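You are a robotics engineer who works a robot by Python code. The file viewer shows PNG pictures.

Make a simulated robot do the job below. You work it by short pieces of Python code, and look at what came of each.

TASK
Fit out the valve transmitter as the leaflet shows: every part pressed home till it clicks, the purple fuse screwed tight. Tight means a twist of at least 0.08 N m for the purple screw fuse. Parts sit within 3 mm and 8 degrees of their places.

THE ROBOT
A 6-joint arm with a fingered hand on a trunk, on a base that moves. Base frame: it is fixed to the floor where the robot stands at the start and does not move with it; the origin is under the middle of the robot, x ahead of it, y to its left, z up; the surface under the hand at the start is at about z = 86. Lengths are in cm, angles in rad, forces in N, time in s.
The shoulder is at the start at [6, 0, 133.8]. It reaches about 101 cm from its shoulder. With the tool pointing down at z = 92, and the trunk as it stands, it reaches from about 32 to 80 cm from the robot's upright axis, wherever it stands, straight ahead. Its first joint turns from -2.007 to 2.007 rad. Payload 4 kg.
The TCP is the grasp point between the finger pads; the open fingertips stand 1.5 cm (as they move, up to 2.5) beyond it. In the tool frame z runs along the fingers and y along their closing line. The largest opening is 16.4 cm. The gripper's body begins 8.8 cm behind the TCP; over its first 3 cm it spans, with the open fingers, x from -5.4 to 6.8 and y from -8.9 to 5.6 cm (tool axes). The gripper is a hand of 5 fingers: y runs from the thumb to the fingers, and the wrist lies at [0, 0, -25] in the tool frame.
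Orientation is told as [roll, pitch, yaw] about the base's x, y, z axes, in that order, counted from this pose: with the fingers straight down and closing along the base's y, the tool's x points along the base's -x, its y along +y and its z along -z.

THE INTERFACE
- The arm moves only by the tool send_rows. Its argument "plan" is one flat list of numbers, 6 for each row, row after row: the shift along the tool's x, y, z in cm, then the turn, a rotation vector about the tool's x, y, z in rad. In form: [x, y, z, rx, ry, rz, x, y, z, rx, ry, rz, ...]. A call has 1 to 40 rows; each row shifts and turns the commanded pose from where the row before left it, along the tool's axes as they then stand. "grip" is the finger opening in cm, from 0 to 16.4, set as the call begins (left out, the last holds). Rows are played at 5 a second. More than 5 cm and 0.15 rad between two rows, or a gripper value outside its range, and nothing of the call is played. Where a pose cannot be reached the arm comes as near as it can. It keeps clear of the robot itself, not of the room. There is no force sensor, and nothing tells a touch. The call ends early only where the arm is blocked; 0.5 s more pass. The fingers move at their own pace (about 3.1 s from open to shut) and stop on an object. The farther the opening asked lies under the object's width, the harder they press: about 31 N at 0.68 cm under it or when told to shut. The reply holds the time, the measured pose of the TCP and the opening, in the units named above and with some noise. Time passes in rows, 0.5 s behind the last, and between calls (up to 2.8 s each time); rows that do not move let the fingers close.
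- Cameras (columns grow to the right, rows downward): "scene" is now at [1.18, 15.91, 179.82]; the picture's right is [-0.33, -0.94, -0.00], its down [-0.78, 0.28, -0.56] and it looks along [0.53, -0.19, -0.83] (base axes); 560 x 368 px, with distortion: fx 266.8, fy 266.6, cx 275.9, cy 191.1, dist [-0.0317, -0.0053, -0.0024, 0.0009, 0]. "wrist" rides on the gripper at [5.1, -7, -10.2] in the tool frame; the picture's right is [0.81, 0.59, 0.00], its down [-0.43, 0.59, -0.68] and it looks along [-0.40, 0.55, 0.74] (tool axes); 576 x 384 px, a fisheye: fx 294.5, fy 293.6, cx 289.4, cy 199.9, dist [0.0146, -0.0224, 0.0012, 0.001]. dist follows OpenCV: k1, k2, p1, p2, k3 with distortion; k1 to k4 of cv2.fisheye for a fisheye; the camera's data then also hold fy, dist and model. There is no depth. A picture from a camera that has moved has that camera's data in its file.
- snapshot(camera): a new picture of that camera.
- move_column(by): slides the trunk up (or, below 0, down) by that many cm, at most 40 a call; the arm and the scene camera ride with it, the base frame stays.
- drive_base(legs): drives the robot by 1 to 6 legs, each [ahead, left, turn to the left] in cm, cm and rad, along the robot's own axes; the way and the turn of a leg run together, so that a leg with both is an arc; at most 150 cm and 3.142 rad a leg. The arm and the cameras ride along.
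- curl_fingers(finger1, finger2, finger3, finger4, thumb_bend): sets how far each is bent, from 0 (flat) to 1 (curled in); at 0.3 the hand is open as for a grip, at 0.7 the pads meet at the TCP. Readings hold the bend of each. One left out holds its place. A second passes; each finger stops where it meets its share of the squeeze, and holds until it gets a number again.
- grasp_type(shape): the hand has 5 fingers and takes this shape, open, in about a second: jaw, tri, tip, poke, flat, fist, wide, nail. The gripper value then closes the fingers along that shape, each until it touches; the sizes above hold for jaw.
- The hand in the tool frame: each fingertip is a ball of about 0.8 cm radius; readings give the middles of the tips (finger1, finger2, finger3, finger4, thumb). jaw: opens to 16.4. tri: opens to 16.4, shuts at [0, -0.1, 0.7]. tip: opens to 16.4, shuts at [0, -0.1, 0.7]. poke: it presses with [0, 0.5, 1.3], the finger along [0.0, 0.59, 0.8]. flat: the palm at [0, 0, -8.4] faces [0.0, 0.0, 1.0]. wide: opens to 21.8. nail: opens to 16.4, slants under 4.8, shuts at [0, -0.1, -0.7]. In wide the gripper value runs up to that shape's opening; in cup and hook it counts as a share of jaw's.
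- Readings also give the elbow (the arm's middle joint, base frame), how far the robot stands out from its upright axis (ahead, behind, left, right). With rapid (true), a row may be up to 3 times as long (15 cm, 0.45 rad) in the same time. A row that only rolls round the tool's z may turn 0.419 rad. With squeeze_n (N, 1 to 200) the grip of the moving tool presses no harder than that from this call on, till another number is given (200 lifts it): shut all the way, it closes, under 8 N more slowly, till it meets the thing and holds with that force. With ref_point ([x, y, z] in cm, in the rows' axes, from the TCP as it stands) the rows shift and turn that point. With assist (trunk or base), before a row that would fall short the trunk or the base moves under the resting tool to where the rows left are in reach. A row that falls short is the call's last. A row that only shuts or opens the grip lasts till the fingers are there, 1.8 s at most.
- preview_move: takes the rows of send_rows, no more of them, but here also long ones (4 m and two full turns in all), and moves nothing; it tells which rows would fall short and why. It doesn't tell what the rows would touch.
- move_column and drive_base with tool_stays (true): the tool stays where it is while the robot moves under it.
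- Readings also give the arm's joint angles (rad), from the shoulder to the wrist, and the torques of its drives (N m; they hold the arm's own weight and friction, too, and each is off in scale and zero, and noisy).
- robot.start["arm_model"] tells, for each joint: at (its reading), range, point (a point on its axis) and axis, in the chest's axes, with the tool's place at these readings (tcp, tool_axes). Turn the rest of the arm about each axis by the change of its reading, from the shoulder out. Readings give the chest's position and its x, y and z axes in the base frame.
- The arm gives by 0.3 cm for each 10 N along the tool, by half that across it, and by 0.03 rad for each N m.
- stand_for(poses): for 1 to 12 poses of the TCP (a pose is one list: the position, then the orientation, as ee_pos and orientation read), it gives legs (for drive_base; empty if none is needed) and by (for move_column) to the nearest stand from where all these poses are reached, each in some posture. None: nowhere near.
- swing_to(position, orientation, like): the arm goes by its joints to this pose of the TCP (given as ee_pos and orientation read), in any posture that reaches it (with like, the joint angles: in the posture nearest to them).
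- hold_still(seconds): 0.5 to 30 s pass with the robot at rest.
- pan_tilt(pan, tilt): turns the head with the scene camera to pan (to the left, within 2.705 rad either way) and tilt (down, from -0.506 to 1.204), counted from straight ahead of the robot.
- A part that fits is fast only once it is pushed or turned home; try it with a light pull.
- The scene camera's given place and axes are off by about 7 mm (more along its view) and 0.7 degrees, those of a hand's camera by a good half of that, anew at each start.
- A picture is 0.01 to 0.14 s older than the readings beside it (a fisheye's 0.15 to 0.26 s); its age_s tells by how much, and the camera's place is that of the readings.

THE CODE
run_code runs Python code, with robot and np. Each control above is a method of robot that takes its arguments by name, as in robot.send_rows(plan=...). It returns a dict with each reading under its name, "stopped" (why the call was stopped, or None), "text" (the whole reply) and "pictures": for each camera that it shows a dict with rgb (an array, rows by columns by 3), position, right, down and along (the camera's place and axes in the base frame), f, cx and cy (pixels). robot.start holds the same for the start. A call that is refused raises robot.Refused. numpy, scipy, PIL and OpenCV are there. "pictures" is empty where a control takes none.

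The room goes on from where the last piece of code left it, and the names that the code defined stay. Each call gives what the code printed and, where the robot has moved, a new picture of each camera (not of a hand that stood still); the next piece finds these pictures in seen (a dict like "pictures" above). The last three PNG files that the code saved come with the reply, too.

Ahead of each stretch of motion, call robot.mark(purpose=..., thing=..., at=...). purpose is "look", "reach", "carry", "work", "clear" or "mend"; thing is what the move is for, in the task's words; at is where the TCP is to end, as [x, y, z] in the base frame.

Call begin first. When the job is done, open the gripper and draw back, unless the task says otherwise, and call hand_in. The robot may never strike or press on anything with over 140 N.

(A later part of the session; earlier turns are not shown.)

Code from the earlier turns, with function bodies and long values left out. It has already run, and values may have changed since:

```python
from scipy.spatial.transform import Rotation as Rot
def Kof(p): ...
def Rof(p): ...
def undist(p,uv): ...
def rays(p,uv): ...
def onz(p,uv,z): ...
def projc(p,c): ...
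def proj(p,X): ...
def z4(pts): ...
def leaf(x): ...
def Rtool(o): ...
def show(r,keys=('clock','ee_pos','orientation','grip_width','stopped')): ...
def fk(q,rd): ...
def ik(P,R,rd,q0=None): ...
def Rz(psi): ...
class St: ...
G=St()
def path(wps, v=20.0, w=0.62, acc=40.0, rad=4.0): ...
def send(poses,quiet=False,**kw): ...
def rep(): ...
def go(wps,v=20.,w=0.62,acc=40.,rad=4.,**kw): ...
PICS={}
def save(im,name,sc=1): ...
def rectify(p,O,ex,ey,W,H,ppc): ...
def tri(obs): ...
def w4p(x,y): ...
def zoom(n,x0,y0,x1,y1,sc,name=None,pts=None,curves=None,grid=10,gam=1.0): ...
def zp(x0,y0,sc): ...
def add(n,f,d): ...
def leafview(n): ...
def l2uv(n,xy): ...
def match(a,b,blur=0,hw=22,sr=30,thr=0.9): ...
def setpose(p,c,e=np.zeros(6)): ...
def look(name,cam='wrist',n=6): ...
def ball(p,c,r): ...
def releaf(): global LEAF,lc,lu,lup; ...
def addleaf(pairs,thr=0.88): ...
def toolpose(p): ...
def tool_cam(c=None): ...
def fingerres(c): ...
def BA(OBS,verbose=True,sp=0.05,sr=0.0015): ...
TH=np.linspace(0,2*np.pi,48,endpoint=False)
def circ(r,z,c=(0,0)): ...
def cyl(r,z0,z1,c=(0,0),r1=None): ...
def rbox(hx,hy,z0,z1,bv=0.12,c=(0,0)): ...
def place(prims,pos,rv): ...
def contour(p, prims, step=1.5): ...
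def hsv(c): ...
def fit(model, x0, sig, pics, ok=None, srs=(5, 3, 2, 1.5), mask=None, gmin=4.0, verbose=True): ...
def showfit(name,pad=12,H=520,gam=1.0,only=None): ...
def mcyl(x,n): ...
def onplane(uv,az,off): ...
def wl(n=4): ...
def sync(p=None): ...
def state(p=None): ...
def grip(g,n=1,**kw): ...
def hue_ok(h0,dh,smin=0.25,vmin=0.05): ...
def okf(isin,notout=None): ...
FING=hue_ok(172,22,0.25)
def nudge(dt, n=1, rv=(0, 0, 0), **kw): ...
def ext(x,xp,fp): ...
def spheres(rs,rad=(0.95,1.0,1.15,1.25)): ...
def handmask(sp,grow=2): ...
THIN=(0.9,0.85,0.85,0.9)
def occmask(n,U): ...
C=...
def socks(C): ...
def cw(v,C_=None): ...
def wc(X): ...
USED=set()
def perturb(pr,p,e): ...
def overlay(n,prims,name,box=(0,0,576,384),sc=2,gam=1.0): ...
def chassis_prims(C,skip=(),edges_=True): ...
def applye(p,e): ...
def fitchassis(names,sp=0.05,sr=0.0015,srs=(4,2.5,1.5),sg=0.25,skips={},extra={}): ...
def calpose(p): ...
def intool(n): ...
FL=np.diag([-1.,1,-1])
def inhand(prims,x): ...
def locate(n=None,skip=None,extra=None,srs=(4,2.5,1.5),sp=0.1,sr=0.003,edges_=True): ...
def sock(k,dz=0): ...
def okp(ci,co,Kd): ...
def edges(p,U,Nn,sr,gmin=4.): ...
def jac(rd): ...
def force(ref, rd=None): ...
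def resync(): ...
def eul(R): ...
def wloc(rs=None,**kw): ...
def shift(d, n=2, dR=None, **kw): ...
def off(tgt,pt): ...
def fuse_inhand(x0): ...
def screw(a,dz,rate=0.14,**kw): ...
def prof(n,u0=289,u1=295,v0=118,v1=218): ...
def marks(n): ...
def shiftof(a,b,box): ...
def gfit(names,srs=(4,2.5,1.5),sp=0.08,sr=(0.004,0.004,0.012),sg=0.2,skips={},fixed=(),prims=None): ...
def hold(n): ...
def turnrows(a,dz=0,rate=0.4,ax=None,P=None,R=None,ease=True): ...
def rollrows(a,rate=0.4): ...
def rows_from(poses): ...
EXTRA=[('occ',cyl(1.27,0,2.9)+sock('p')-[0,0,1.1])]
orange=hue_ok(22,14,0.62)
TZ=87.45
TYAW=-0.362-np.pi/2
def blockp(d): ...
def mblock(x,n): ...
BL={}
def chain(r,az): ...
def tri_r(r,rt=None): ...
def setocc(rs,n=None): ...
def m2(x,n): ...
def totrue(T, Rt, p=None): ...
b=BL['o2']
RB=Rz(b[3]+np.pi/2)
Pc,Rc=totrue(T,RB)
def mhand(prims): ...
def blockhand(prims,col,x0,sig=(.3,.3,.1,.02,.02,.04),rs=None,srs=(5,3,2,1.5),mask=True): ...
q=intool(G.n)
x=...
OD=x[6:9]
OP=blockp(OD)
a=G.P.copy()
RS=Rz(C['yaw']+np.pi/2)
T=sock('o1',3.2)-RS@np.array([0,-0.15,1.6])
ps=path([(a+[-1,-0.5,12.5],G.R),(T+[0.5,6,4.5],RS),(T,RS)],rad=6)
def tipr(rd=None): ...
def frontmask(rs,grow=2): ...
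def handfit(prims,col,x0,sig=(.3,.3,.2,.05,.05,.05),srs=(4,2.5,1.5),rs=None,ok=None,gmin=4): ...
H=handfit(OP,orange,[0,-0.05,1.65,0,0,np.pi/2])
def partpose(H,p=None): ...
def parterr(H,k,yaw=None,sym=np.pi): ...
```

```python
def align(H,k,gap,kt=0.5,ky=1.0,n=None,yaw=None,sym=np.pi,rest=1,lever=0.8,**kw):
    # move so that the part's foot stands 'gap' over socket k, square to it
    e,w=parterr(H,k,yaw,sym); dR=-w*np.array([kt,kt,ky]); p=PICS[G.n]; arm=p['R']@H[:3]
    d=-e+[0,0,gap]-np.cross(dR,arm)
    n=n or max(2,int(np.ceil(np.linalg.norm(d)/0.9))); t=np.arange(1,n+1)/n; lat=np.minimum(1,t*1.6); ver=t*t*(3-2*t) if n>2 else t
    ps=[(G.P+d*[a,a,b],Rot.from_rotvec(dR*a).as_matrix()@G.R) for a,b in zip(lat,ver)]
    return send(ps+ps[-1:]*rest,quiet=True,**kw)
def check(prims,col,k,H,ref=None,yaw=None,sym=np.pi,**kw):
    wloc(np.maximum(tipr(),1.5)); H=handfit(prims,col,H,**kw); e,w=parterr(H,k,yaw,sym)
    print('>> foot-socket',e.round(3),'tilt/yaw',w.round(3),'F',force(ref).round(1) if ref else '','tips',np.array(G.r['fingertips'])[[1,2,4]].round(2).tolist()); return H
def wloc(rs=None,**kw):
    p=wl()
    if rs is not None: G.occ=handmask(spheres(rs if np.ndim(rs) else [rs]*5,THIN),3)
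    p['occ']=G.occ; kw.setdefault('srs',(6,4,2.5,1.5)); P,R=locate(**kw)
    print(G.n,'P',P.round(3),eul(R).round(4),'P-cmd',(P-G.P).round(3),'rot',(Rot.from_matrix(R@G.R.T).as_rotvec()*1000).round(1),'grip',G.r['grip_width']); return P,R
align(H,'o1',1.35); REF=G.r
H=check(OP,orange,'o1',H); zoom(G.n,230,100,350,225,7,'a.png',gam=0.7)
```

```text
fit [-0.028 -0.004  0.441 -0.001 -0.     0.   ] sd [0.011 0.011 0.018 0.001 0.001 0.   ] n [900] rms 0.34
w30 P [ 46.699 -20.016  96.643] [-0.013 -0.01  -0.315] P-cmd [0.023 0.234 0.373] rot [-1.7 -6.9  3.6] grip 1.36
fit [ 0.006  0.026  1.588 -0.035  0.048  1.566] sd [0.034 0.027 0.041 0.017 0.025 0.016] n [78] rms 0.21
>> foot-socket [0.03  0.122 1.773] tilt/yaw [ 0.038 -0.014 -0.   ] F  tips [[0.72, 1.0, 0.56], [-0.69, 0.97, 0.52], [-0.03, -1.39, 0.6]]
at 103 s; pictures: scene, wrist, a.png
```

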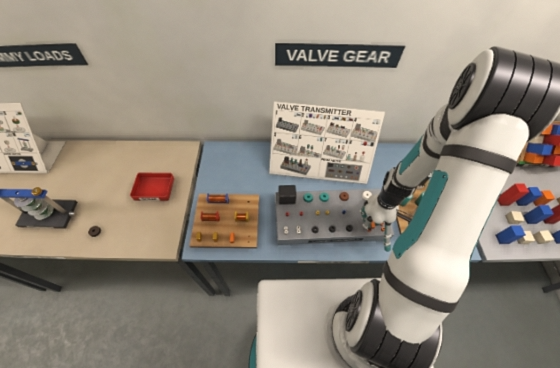

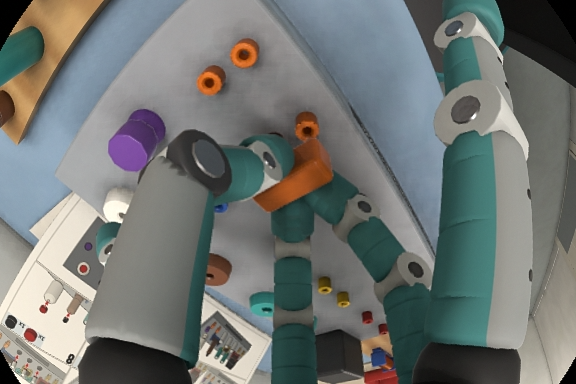

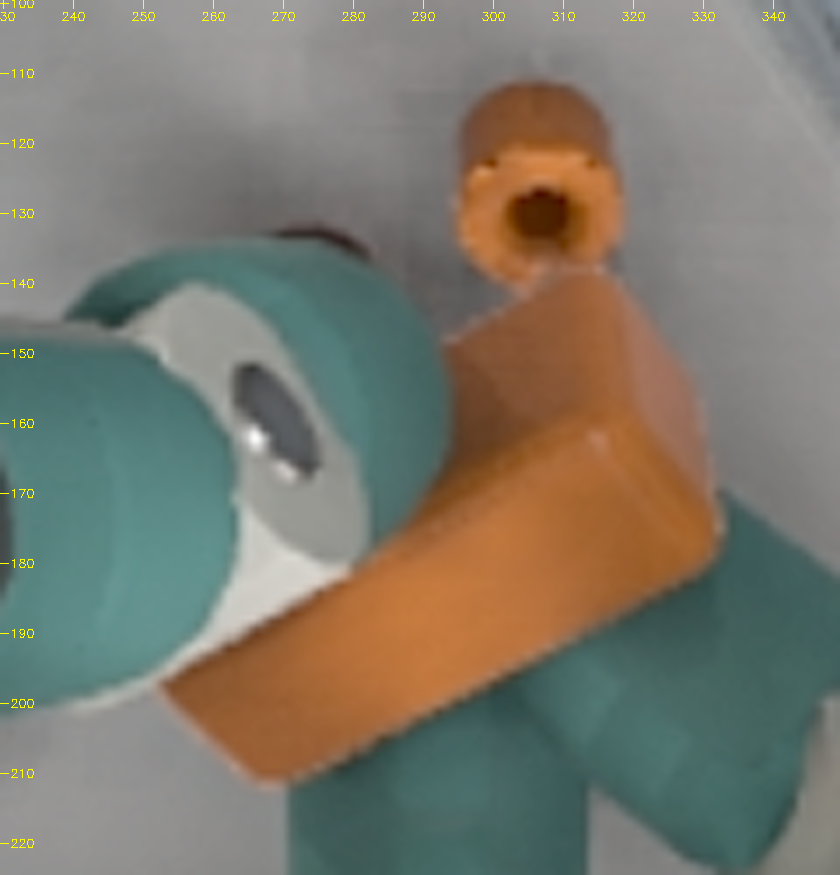

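```python
print(PICS[G.n]['age_s'],G.r['ee_pos'],toolpose(PICS[G.n])[0],G.P,G.r['clock'])
shift([0,-0.03,0],1)
H=check(OP,orange,'o1',H); zoom(G.n,230,100,350,225,7,'a.png',gam=0.7)
print(PICS[G.n]['age_s'],G.r['ee_pos'],toolpose(PICS[G.n])[0],G.P,G.r['clock'])
```

```text
0.245 [46.86, -19.96, 96.24] [ 46.729 -20.007  96.206] [ 46.676 -20.25   96.271] 102.6
fit [-0.076 -0.079 -0.015 -0.001  0.001  0.001] sd [0.011 0.01  0.017 0.001 0.001 0.   ] n [901] rms 0.34
w31 P [ 46.637 -20.08   96.22 ] [-0.014 -0.01  -0.315] P-cmd [-0.039  0.2   -0.05 ] rot [-2.6 -6.5  3.7] grip 1.36
fit [ 0.012 -0.033  1.576 -0.014  0.018  1.569] sd [0.039 0.059 0.047 0.027 0.034 0.017] n [74] rms 0.23
>> foot-socket [-0.057  0.003  1.363] tilt/yaw [ 0.004 -0.009 -0.003] F  tips [[0.72, 1.0, 0.56], [-0.69, 0.97, 0.52], [-0.03, -1.39, 0.6]]
0.247 [46.85, -19.96, 96.28] [ 46.725 -19.996  96.246] [ 46.676 -20.28   96.271] 103.0
at 103 s; pictures: scene, wrist, a.png
```

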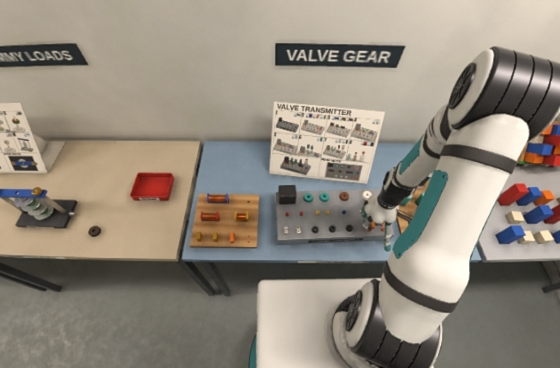

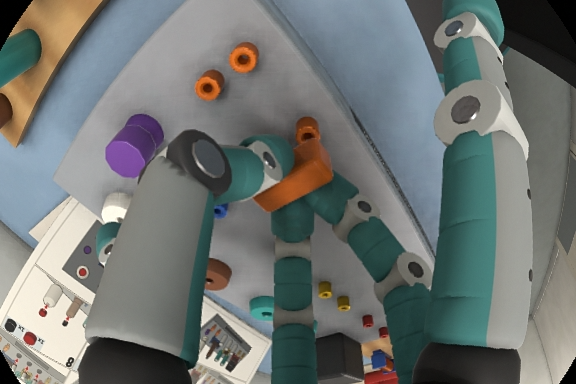

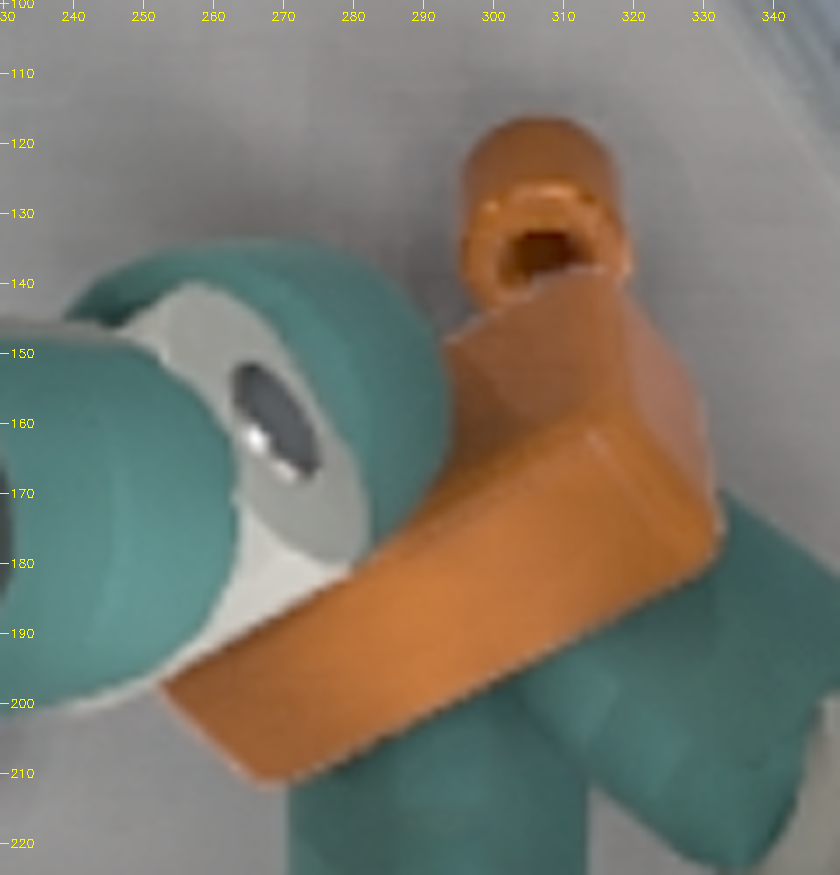

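```python
REF=G.r
def down(dz,dxy=(0,0),n=None,rest=3,**kw):
    n=n or max(2,int(np.ceil(abs(dz)/0.25))); t=np.arange(1,n+1)/n
    ps=[(G.P+[dxy[0]*min(1,a*n),dxy[1]*min(1,a*n),-dz*a],G.R) for a in t]
    return send(ps+ps[-1:]*rest,quiet=True,**kw)
t0=G.r['clock']; down(1.0,(0.05,-0.02)); print(G.r['clock']-t0)
H=check(OP,orange,'o1',H,REF); zoom(G.n,230,100,350,225,7,'a.png',gam=0.7)
```

```text
1.5
fit [-0.026  0.001 -0.047 -0.     0.003 -0.001] sd [0.01  0.009 0.016 0.001 0.001 0.   ] n [922] rms 0.34
w32 P [ 46.764 -20.111  95.375] [-0.014 -0.01  -0.315] P-cmd [0.039 0.189 0.105] rot [-2.5 -5.9  3.1] grip 1.36
fit [ 0.03  -0.057  1.572 -0.005  0.011  1.568] sd [0.063 0.065 0.073 0.028 0.038 0.02 ] n [70] rms 0.21
>> foot-socket [ 0.045 -0.045  0.522] tilt/yaw [-0.005 -0.004 -0.003] F [-0.3 -0.7  0.5] tips [[0.72, 0.92, 0.55], [-0.69, 0.97, 0.52], [-0.03, -1.39, 0.6]]
at 105 s; pictures: scene, wrist, a.png
```

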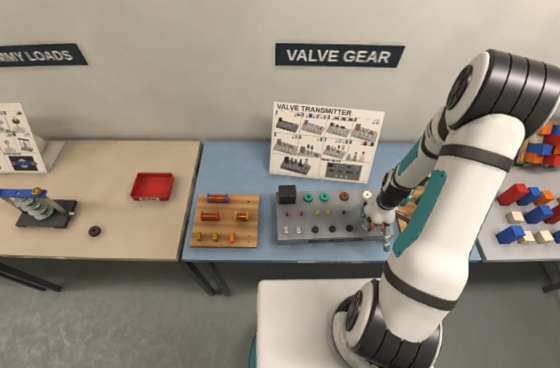

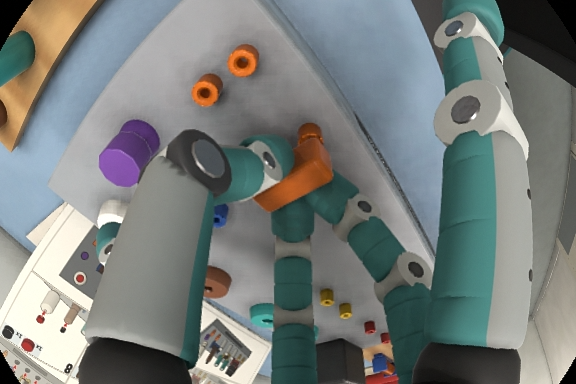

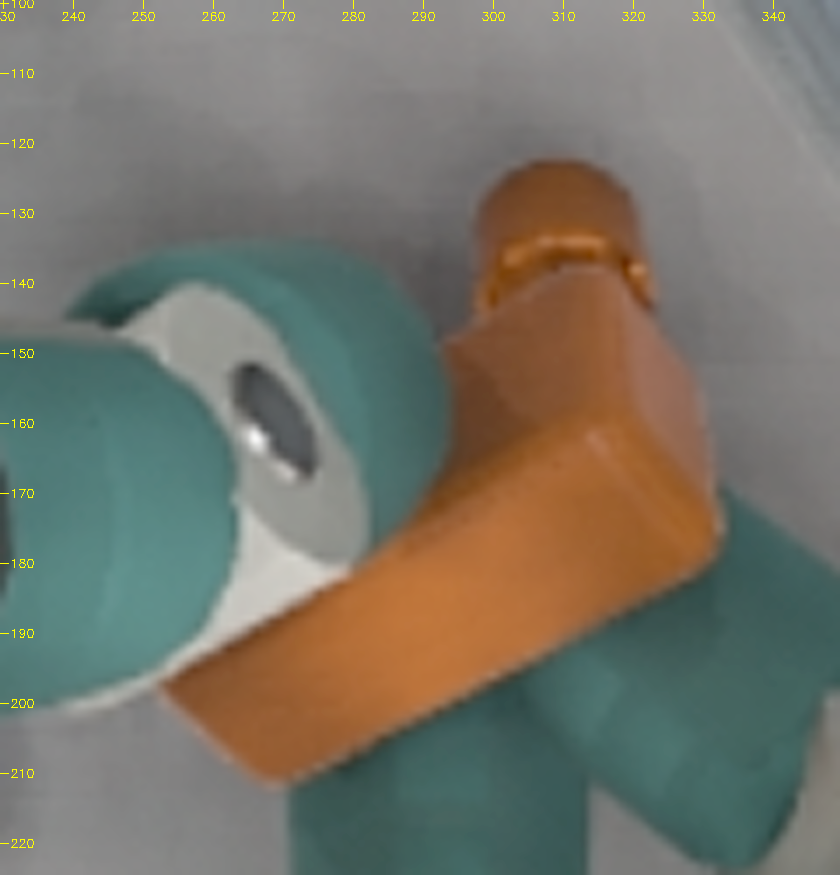

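```python
robot.mark(purpose='work',thing='orange block',at=sock('o1',1.6).tolist())
down(0.7,(-0.03,0.02))
H=check(OP,orange,'o1',H,REF); zoom(G.n,230,100,350,225,7,'a.png',gam=0.7)
```

```text
fit [-0.069  0.012 -0.023  0.     0.001 -0.   ] sd [0.008 0.008 0.013 0.    0.001 0.   ] n [959] rms 0.34
w33 P [ 46.774 -20.079  94.749] [-0.014 -0.011 -0.315] P-cmd [0.079 0.201 0.179] rot [-2.6 -7.5  3.7] grip 1.36
fit [ 0.041 -0.05   1.557  0.006  0.011  1.566] sd [0.037 0.042 0.045 0.021 0.027 0.015] n [76] rms 0.21
>> foot-socket [ 0.049 -0.003 -0.09 ] tilt/yaw [-0.01   0.003 -0.001] F [-2.1 -3.1 -1.8] tips [[0.72, 1.01, 0.56], [-0.69, 0.97, 0.52], [-0.01, -1.27, 0.56]]
at 106 s; pictures: scene, wrist, a.png
```

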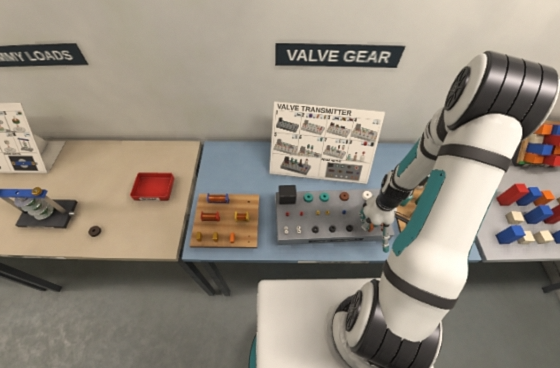

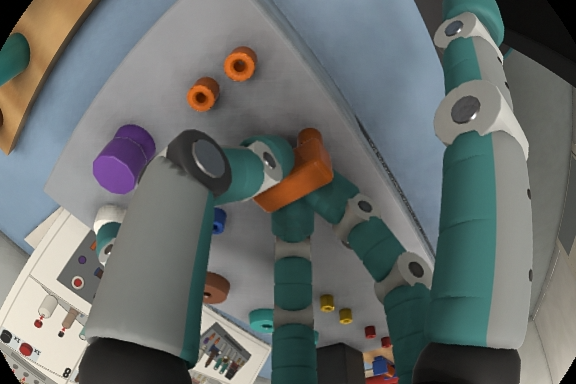

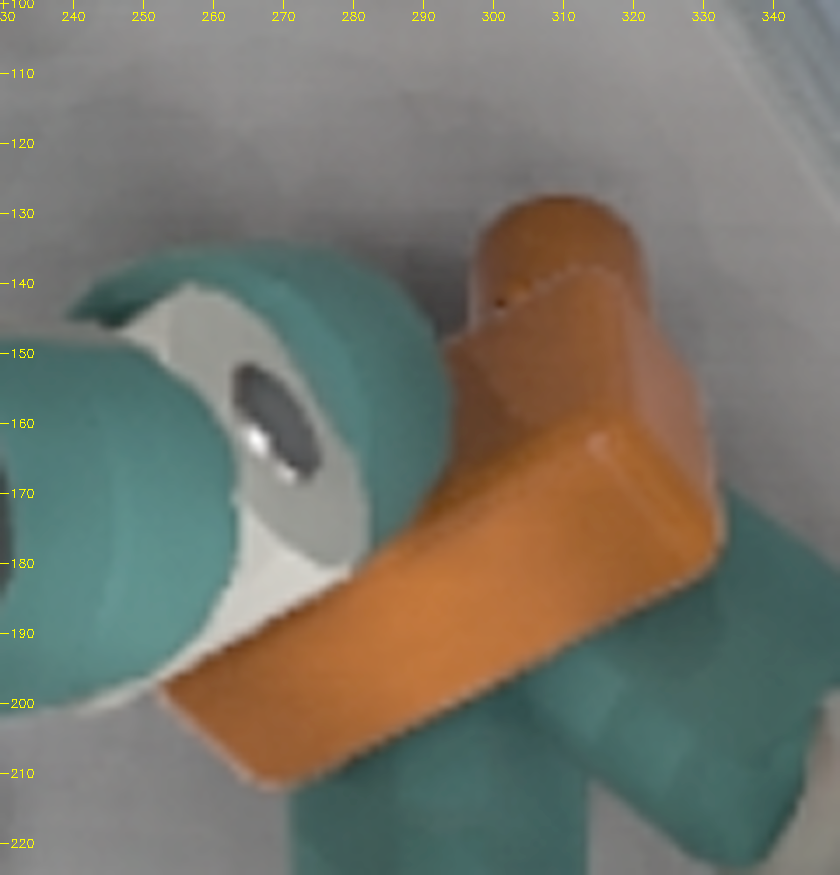

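```python
down(0.55,(0.02,0.02))
H=check(OP,orange,'o1',H,REF); zoom(G.n,230,100,350,225,7,'a.png',gam=0.7)
```

```text
fit [ 0.026 -0.003 -0.041 -0.001  0.001 -0.001] sd [0.008 0.008 0.014 0.    0.001 0.   ] n [944] rms 0.33
w34 P [ 46.789 -20.075  94.683] [-0.016 -0.013 -0.315] P-cmd [0.073 0.185 0.663] rot [-5.2 -8.1  2.9] grip 1.38
fit [ 0.04  -0.03   1.494  0.002  0.015  1.569] sd [0.035 0.054 0.043 0.026 0.03  0.015] n [75] rms 0.21
>> foot-socket [ 0.071  0.017 -0.092] tilt/yaw [-0.008  0.001 -0.005] F [ -0.7  -3.5 -15.2] tips [[0.72, 1.01, 0.56], [-0.69, 0.97, 0.52], [-0.06, -1.29, 0.46]]
at 107 s; pictures: scene, wrist, a.png
```

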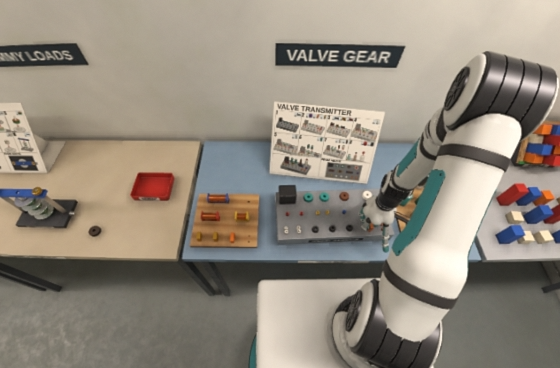

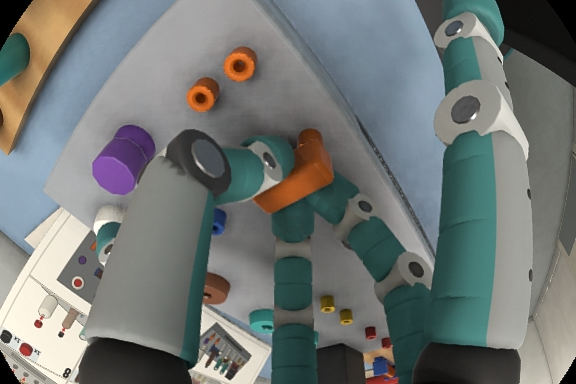

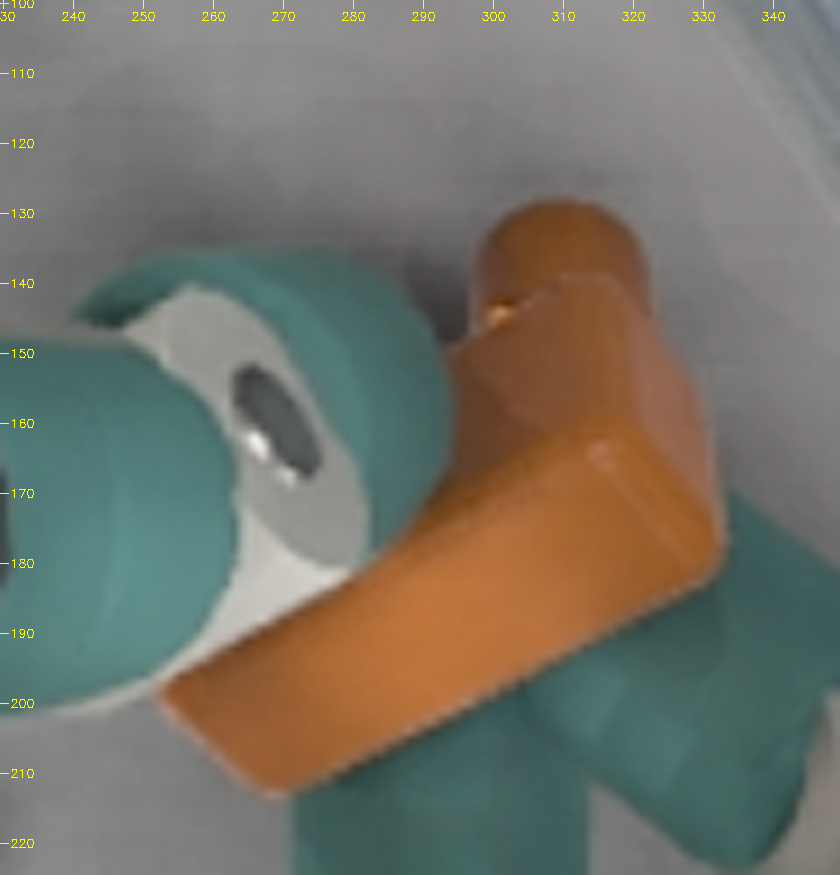

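```python
down(-0.85)
H=check(OP,orange,'o1',H,REF); zoom(G.n,230,100,350,225,7,'a.png',gam=0.7)
```

```text
fit [-0.032 -0.1   -0.006 -0.001  0.001 -0.001] sd [0.008 0.008 0.014 0.001 0.001 0.   ] n [959] rms 0.34
w35 P [ 46.786 -20.059  94.773] [-0.014 -0.01  -0.315] P-cmd [ 0.07   0.201 -0.097] rot [-2.4 -6.8  3.4] grip 1.37
fit [ 0.058 -0.086  1.556  0.011  0.012  1.561] sd [0.04  0.053 0.049 0.025 0.03  0.016] n [76] rms 0.25
>> foot-socket [ 0.032 -0.012 -0.064] tilt/yaw [-0.012  0.008  0.004] F [-1.7 -2.5  2.9] tips [[0.72, 1.01, 0.56], [-0.69, 0.97, 0.52], [0.02, -1.33, 0.54]]
at 109 s; pictures: scene, wrist, a.png
```

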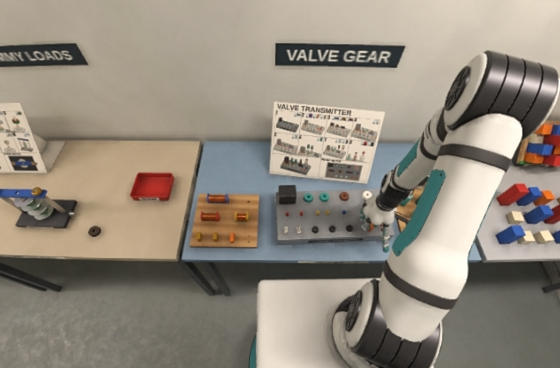

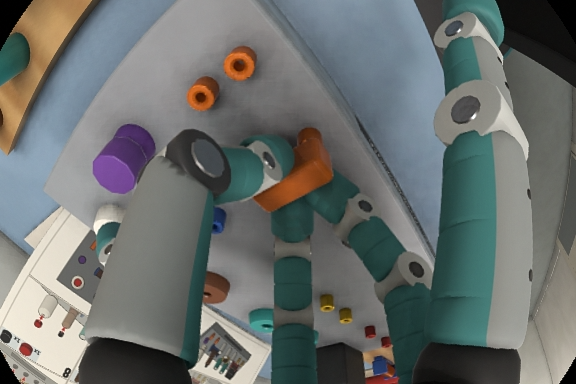

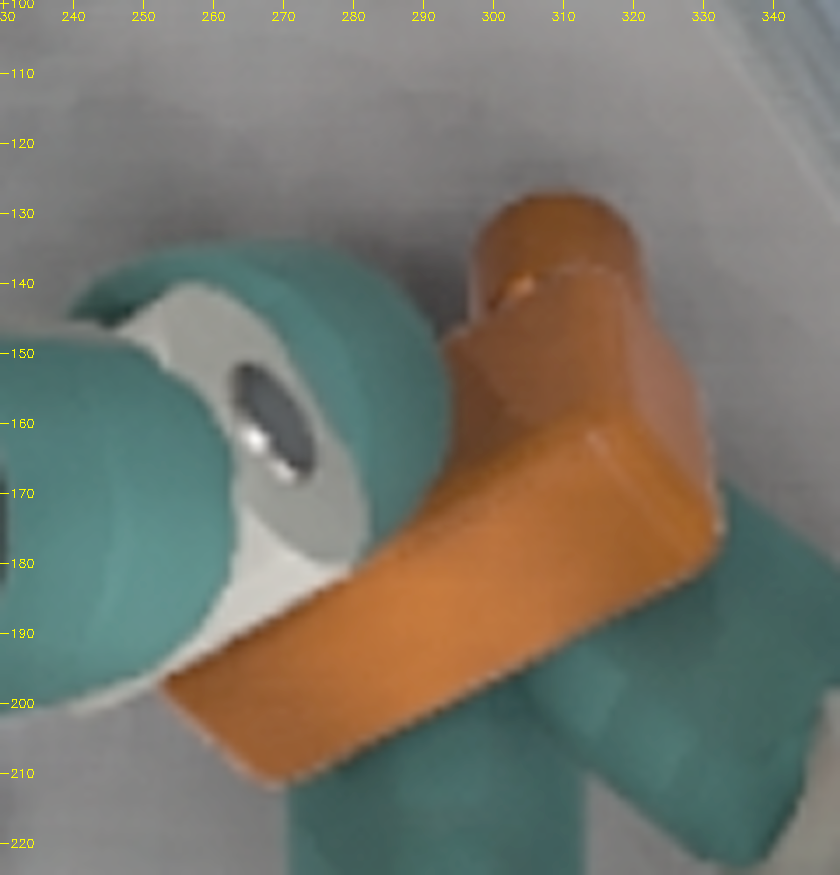

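```python
down(-0.2,n=1)
H=check(OP,orange,'o1',H,REF); zoom(G.n,230,100,350,225,7,'a.png',gam=0.7)
```

```text
fit [-0.103 -0.127 -0.057  0.001  0.001 -0.002] sd [0.009 0.009 0.016 0.001 0.001 0.   ] n [923] rms 0.35
w36 P [ 46.744 -20.059  95.152] [-0.014 -0.011 -0.316] P-cmd [0.029 0.201 0.081] rot [-3.2 -7.4  2.6] grip 1.36
fit [ 0.102 -0.145  1.478  0.016  0.02   1.551] sd [0.047 0.045 0.057 0.021 0.029 0.016] n [73] rms 0.23
>> foot-socket [-0.069 -0.054  0.393] tilt/yaw [-0.007  0.015  0.013] F [-0.4  0.   0. ] tips [[0.66, 0.88, 0.53], [-0.71, 0.91, 0.5], [-0.04, -1.4, 0.64]]
at 110 s; pictures: scene, wrist, a.png
```

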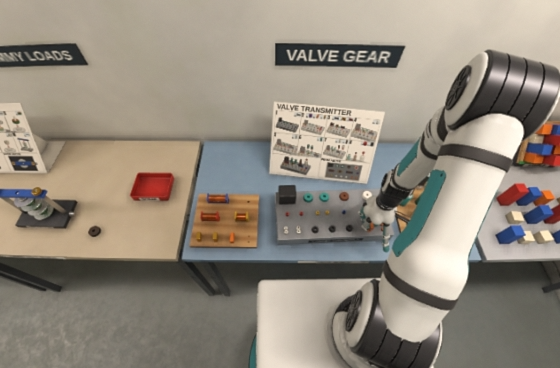

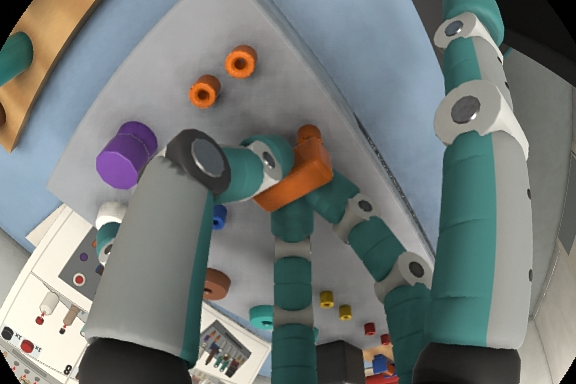

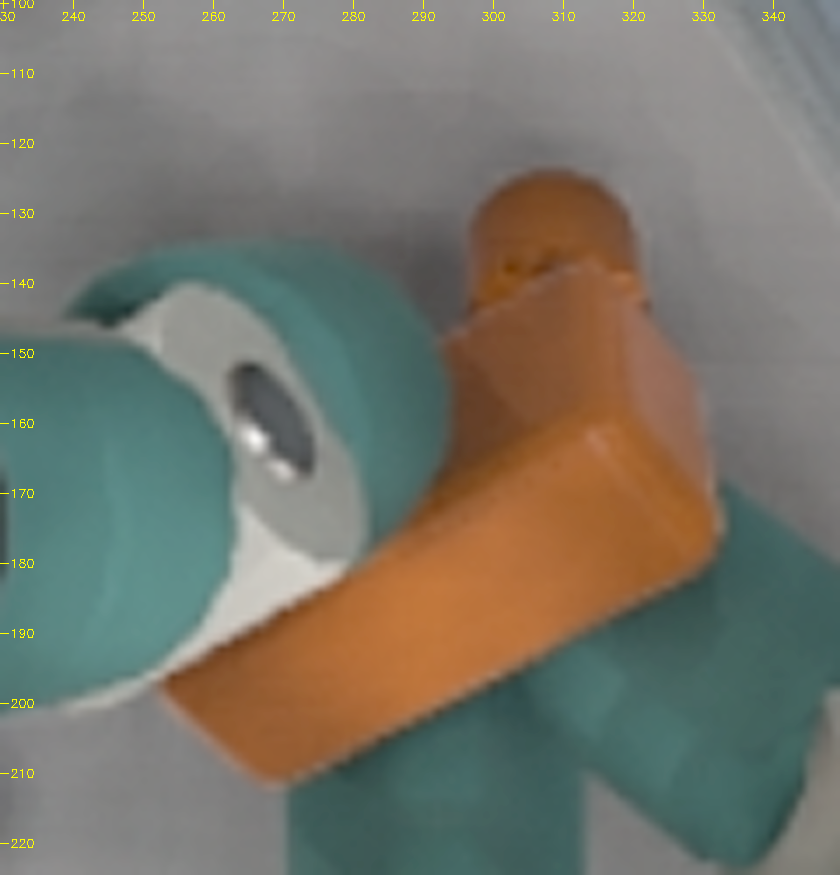

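```python
robot.mark(purpose='mend',thing='orange block',at=sock('o1',1.6).tolist())
a=G.P.copy()
ps=[(a+[0,0,z],G.R) for z in (0.35,0.8,1.1,1.1,0.8,0.4,0.1,-0.05)]; send(ps+ps[-1:]*2,quiet=True)
REF=G.r; rec=[]
for i in range(7):
    down(0.1,n=1,rest=2); p=wl(2); p['occ']=G.occ; rec.append((G.n,G.P[2],force(REF)))
down(0.75,n=3); p=wl(2); p['occ']=G.occ; rec.append((G.n,G.P[2],force(REF)))
import io,contextlib
def quiet(f,*a,**k):
    with contextlib.redirect_stdout(io.StringIO()): return f(*a,**k)
for n,z,F in rec:
    P,R=quiet(locate,n); print(n,'cmd %.2f'%z,'true',P.round(3),'defl %.2f'%(P[2]-z),F.round(1))
H=handfit(OP,orange,H); print(parterr(H,'o1')); zoom(G.n,230,100,350,225,7,'a.png',gam=0.7)
```

```text
w37 cmd 94.92 true [ 46.742 -20.06   94.987] defl 0.07 [-0.2 -1.4 -1.9]
w38 cmd 94.82 true [ 46.744 -20.073  94.887] defl 0.07 [-0.3 -0.5 -2.6]
w39 cmd 94.72 true [ 46.745 -20.067  94.869] defl 0.15 [ 0.3  0.5 -3.3]
w40 cmd 94.62 true [ 46.777 -20.051  94.76 ] defl 0.14 [-1.4 -2.  -4.1]
w41 cmd 94.52 true [ 46.786 -20.045  94.747] defl 0.23 [ 0.9 -0.4 -6.8]
w42 cmd 94.42 true [ 46.786 -20.052  94.722] defl 0.30 [ 0.1 -1.4 -9.2]
w43 cmd 94.32 true [ 46.784 -20.055  94.717] defl 0.40 [ -0.   -2.2 -11.3]
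w44 cmd 93.57 true [ 46.776 -20.119  94.57 ] defl 1.00 [  2.   -0.8 -28.7]
fit [ 0.078 -0.053  1.343  0.043  0.004  1.559] sd [0.034 0.041 0.04  0.021 0.026 0.015] n [80] rms 0.22
(array([ 0.017, -0.037, -0.055]), array([-0.035,  0.027,  0.005]))
at 118 s; pictures: scene, wrist, a.png
```

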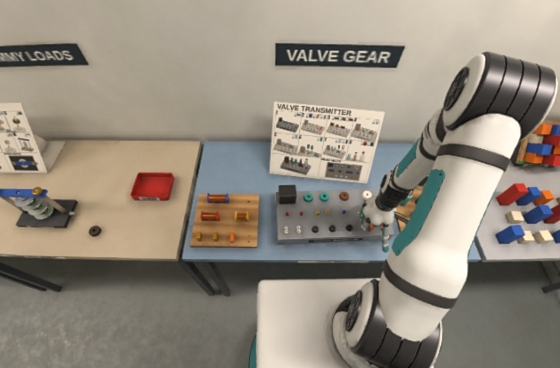

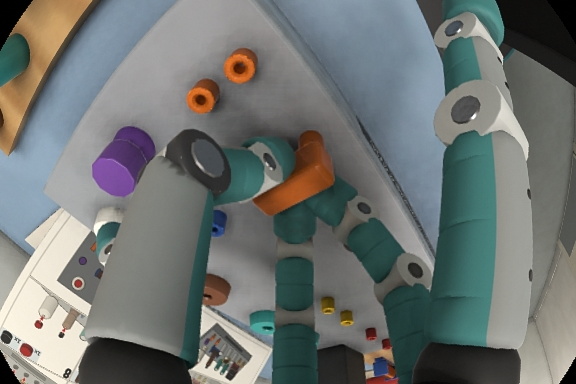

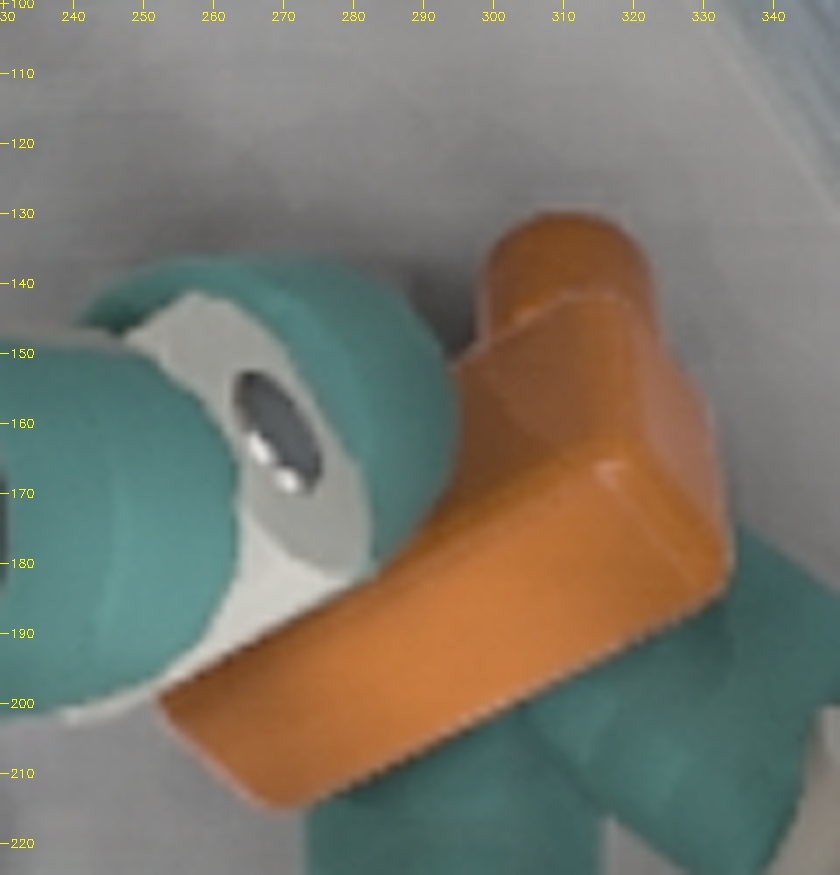

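```python
robot.mark(purpose='work',thing='orange block',at=sock('o1',1.6).tolist())
down(-1.13,n=3)
H=check(OP,orange,'o1',H,REF)
```

```text
fit [ 0.006 -0.036  0.015 -0.001  0.    -0.001] sd [0.008 0.008 0.013 0.    0.001 0.   ] n [953] rms 0.33
w45 P [ 46.761 -20.115  94.708] [-0.015 -0.011 -0.315] P-cmd [0.045 0.146 0.007] rot [-3.3 -6.6  3.4] grip 1.47
fit [ 0.074 -0.062  1.468  0.041  0.008  1.55 ] sd [0.036 0.053 0.045 0.027 0.029 0.015] n [74] rms 0.20
>> foot-socket [-0.001 -0.039 -0.042] tilt/yaw [-0.028  0.031  0.015] F [ 0.5 -0.1 -1.3] tips [[0.62, 0.96, 0.48], [-0.62, 0.94, 0.48], [0.03, -1.26, 0.47]]
at 119 s; pictures: scene, wrist
```

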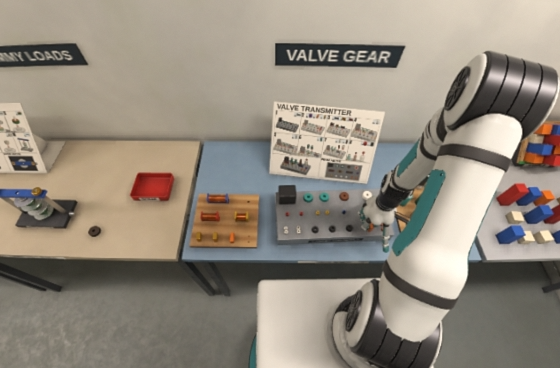

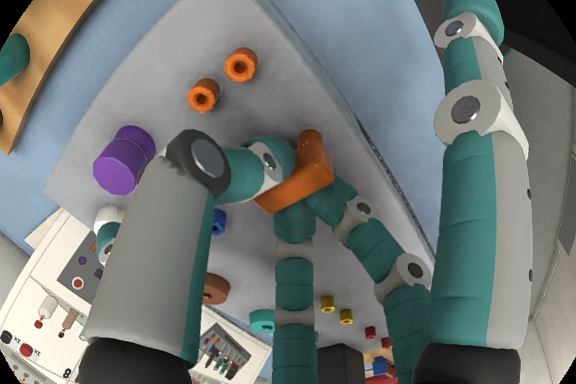

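```python
z1=PICS[G.n]['P'][2]
down(-0.09,n=1,rest=2); P,R=wloc(); print(force(REF),P[2]-z1)
if P[2]-z1<0.06:
    robot.mark(purpose='clear',thing='orange block',at=(G.P+[0,0,5]).tolist())
    send([(G.P+[0,0,-0.12],G.R)]*3,grip=3.0,quiet=True); print(G.r['grip_width'],G.r['fingertips'])
    P,R=wloc(tipr())
    x=fit(lambda x,_:place(OP,x[:3],x[3:6]),np.r_[sock('o1',-0.05),0,0,C['yaw']],[.1,.1,.2,.01,.01,.03],[G.n],ok=okf(orange),mask=occmask); print(x[:3]-sock('o1')); showfit('a.png',pad=25)
```

```text
fit [-0.001 -0.036  0.006 -0.    -0.    -0.001] sd [0.008 0.008 0.014 0.    0.001 0.   ] n [948] rms 0.34
w46 P [ 46.757 -20.112  94.722] [-0.014 -0.011 -0.315] P-cmd [ 0.041  0.148 -0.069] rot [-3.  -6.9  3.3] grip 1.49
[-0.098  0.138  2.208] 0.013670353028814475
3.0 [[10.13, -3.2, -0.11], [1.26, 1.7, 0.54], [-1.12, 1.71, 0.47], [-10.17, -3.3, -0.16], [-0.06, -2.26, 0.57]]
fit [ 0.062  0.02  -0.137  0.     0.     0.   ] sd [0.008 0.008 0.013 0.001 0.001 0.   ] n [961] rms 0.34
w47 P [ 46.74  -20.169  94.76 ] [-0.013 -0.011 -0.315] P-cmd [0.025 0.091 0.089] rot [-2.4 -8.   3.6] grip 3.0
fit [ 46.713 -20.147  93.223  -0.001  -0.002  -1.869] sd [0.033 0.019 0.042 0.01  0.01  0.012] n [35] rms 0.20
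[ 0.032 -0.011 -0.059]
at 121 s; pictures: scene, wrist, a.png
```

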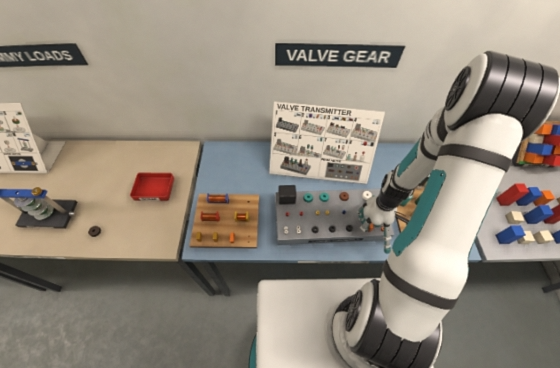

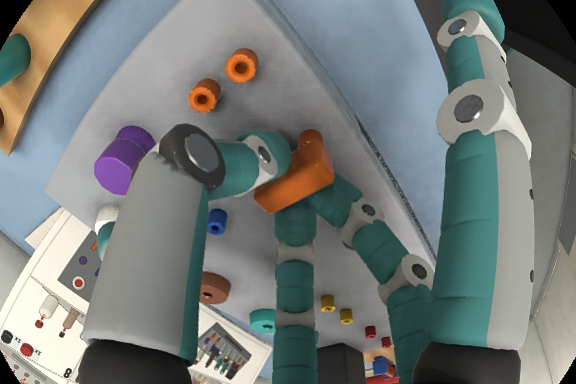

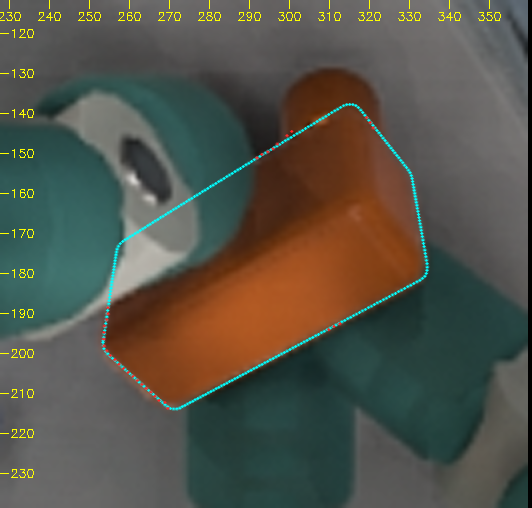

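```python
USED|={'o1f','o1b'}
EXTRA+=place([('occ',rbox(0.7,1.8,-1.2,2.0))],sock('o1'),[0,0,C['yaw']])
def xcyl(r,x0,x1,z): return np.r_[np.c_[np.full(48,x0),r*np.cos(TH),z+r*np.sin(TH)],np.c_[np.full(48,x1),r*np.cos(TH),z+r*np.sin(TH)]][::2]
def coilp(d):
    a,ft,fw,fh,bl,bw,bh,wr,wz=d
    return [('hull',rbox(ft/2,fw,0.05,fh,0.1,(-a+ft/2,0))),('hull',rbox(ft/2,fw,0.05,fh,0.1,(a-ft/2,0))),('hull',rbox(a+bl,bw,0,bh,0.08)),('hull',xcyl(wr,-a+ft,a-ft,wz))]
p=PICS['w4']; CO={}
for k,(uL,uR) in dict(y=((225.5,148),(173,148)),r=((379,149),(310,147)),b=((351,215),(276,215))).items():
    e=onz(p,[uL,uR],TZ+3.2); c=e.mean(0); CO[k]=np.r_[c[:2],87.55,TYAW,np.linalg.norm(e[0]-e[1])/2+0.3,0.6,1.5,3.2,0.35,1.0,0.5,1.25,1.8]; print(k,CO[k])
def mcoil(x,n): return place(coilp(x[4:13]),x[:3],[0,0,x[3]])
allc=lambda:[pr for k in CO for pr in mcoil(CO[k],0)]
a=overlay('w4',allc(),None,(150,100,400,240),5); save(a,'a.png')
overlay('w7',allc(),'b.png',(380,0,576,280),4)
```

```text
y [68.218 21.29  87.55  -1.933  2.656  0.6    1.5    3.2    0.35   1.     0.5    1.25   1.8  ]
r [72.516 32.937 87.55  -1.933  3.286  0.6    1.5    3.2    0.35   1.     0.5    1.25   1.8  ]
b [79.425 28.145 87.55  -1.933  4.139  0.6    1.5    3.2    0.35   1.     0.5    1.25   1.8  ]
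at 121 s; pictures: a.png, b.png
```

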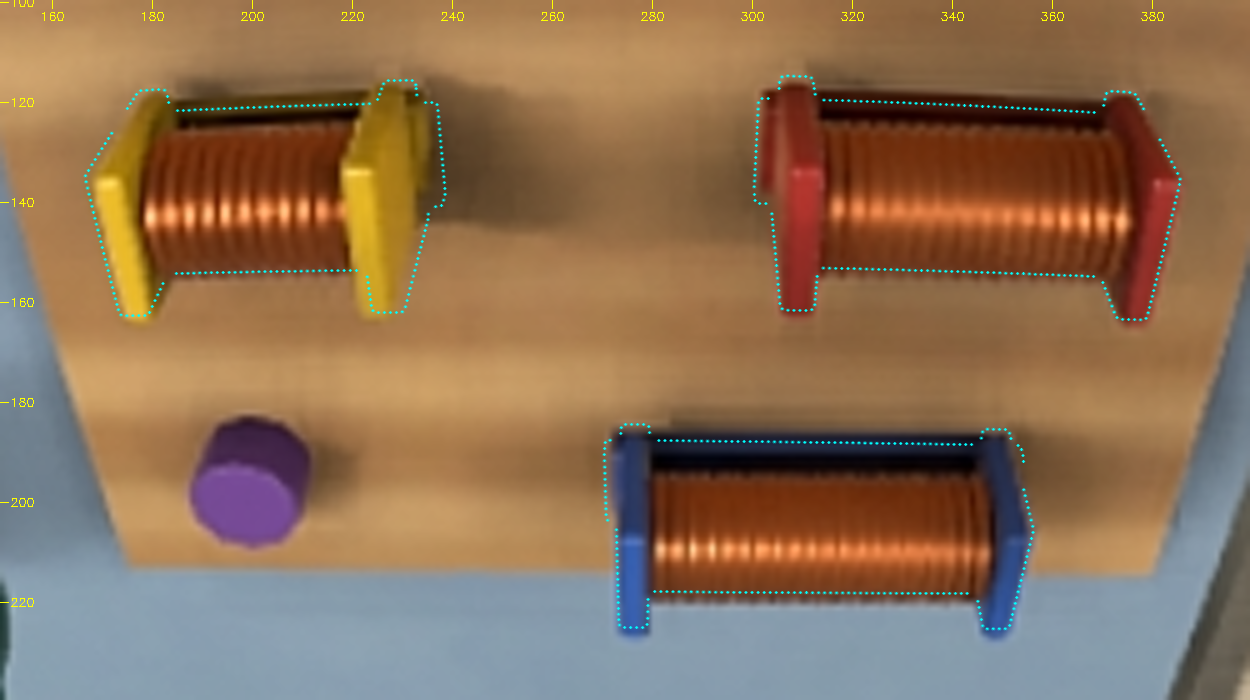

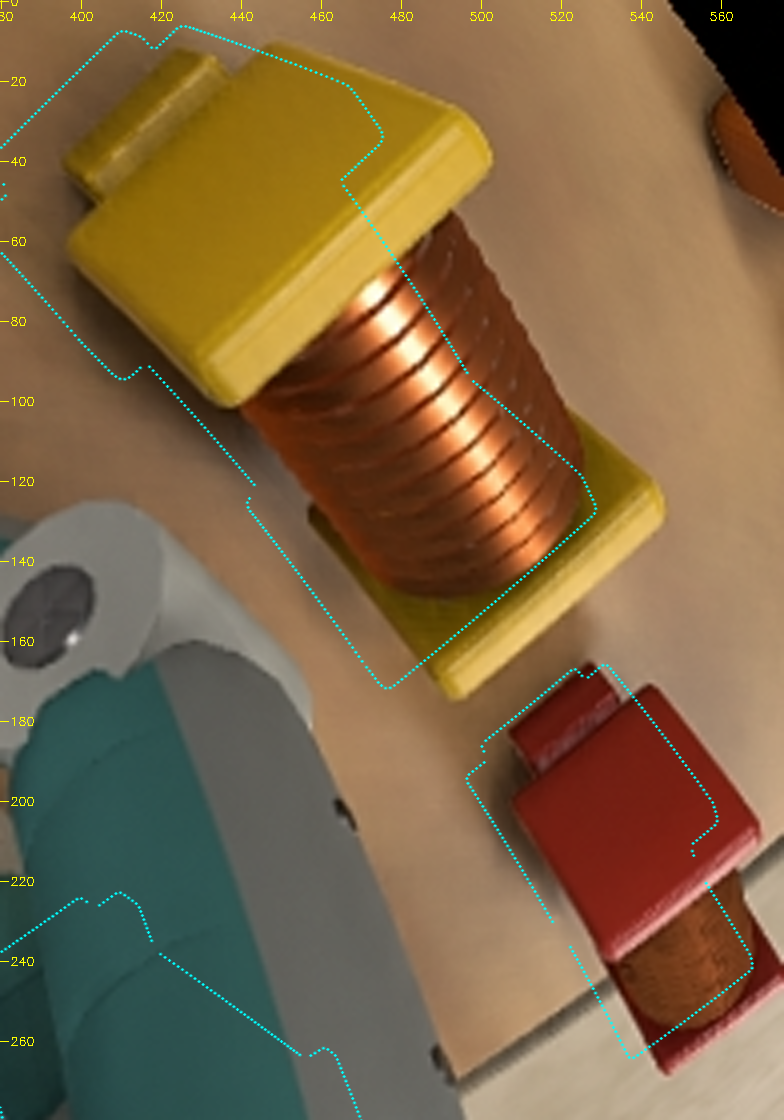

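```python
E=[tri([('w4',a),('w7',b)]) for a,b in(((171.5,135),(499,37)),((177,163),(437,97)),((221.5,133),(542,126)),((224,162.5),(493,171)))]
for e in E: print(e)
zt=np.mean([e[0][2] for e in E]); print(zt)
for k,(uL,uR) in dict(y=((223,148),(174,149)),r=((379.5,150),(310,147)),b=((351.5,216),(276,216))).items():
    e=onz(PICS['w4'],[uL,uR],zt); c=e.mean(0); CO[k]=np.r_[c[:2],87.55,TYAW,np.linalg.norm(e[0]-e[1])/2+0.28,0.55,1.45,zt-87.55,0.35,1.0,0.5,1.2,zt-87.55-1.45]
print([n for n in PICS][-26:])
PICS['w7']['occ']=PICS['w8']['occ']
TR=['w4','w7','w27','w28']
for n in TR[2:]: print(n,PICS[n]['rd']['ee_pos'])
def m3(x,n):
    pr=[]
    for i in range(3): pr+=place(coilp(np.r_[x[4*i+3],x[13:21]]),[x[4*i],x[4*i+1],x[12]],[0,0,x[4*i+2]])
    j=TR.index(n); return perturb(pr,PICS[n],x[21+6*j:27+6*j])
x0=np.r_[np.concatenate([CO[k][[0,1,3,4]] for k in 'yrb']),87.55,CO['y'][5:13],np.zeros(24)]
sg=np.r_[[.4,.4,.03,.2]*3,.1,[.1,.15,.3,.15,.2,.15,.15,.3],[.1,.1,.1,.003,.003,.003]*4]
x=fit(m3,x0,sg,TR,mask=occmask,srs=(8,5,3,2,1.5),gmin=5)
for i,k in enumerate('yrb'): CO[k]=np.r_[x[4*i:4*i+2],x[12],x[4*i+2],x[4*i+3],x[13:21]]; print(k,CO[k])
showfit('a.png',only=['w4']); showfit('b.png',only=['w7','w27'],H=900)
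```

```text
(array([65.836, 20.178, 91.395]), [array([-0.3, -0.3]), array([-0.1,  1. ])])
(array([68.395, 19.161, 91.527]), [array([-0.1, -0.1]), array([-0.1,  0.3])])
(array([67.343, 24.13 , 91.348]), [array([-0. , -0.1]), array([-0. ,  0.2])])
(array([69.877, 23.081, 91.515]), [array([-0.1, -0.3]), array([-0.2,  0.7])])
91.44615701381234
['w22', 'w23', 'w24', 'w25', 'w26', 'w27', 'w28', 'w29', 'w30', 'w31', 'w32', 'w33', 'w34', 'w35', 'w36', 'w37', 'w38', 'w39', 'w40', 'w41', 'w42', 'w43', 'w44', 'w45', 'w46', 'w47']
w27 [59.36, 22.12, 94.91]
w28 [59.42, 21.69, 89.47]
fit [67.871 21.549 -1.922  2.345 72.095 32.909 -1.93   3.137 78.932 28.191 -1.929  3.967 87.642  0.472  1.486  3.894  0.268  0.877  0.565  1.342  2.384  0.004 -0.042  0.087
  0.     0.002  0.     0.014 -0.02  -0.128  0.008 -0.001 -0.001 -0.038 -0.013  0.001 -0.001  0.002 -0.003  0.004  0.092 -0.051  0.002  0.     0.004] sd [0.065 0.053 0.002 0.011 0.079 0.074 0.002 0.015 0.102 0.068 0.004 0.018 0.067 0.011 0.007 0.018 0.01  0.009 0.12  0.01  0.019 0.061 0.075 0.069 0.002 0.002 0.002 0.064
 0.059 0.05  0.001 0.002 0.002 0.059 0.059 0.059 0.002 0.002 0.002 0.058 0.057 0.053 0.002 0.001 0.002] n [455, 438, 294, 280] rms 0.26
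y [67.871 21.549 87.642 -1.922  2.345  0.472  1.486  3.894  0.268  0.877  0.565  1.342  2.384]
r [72.095 32.909 87.642 -1.93   3.137  0.472  1.486  3.894  0.268  0.877  0.565  1.342  2.384]
b [78.932 28.191 87.642 -1.929  3.967  0.472  1.486  3.894  0.268  0.877  0.565  1.342  2.384]
at 121 s; pictures: a.png, b.png
```

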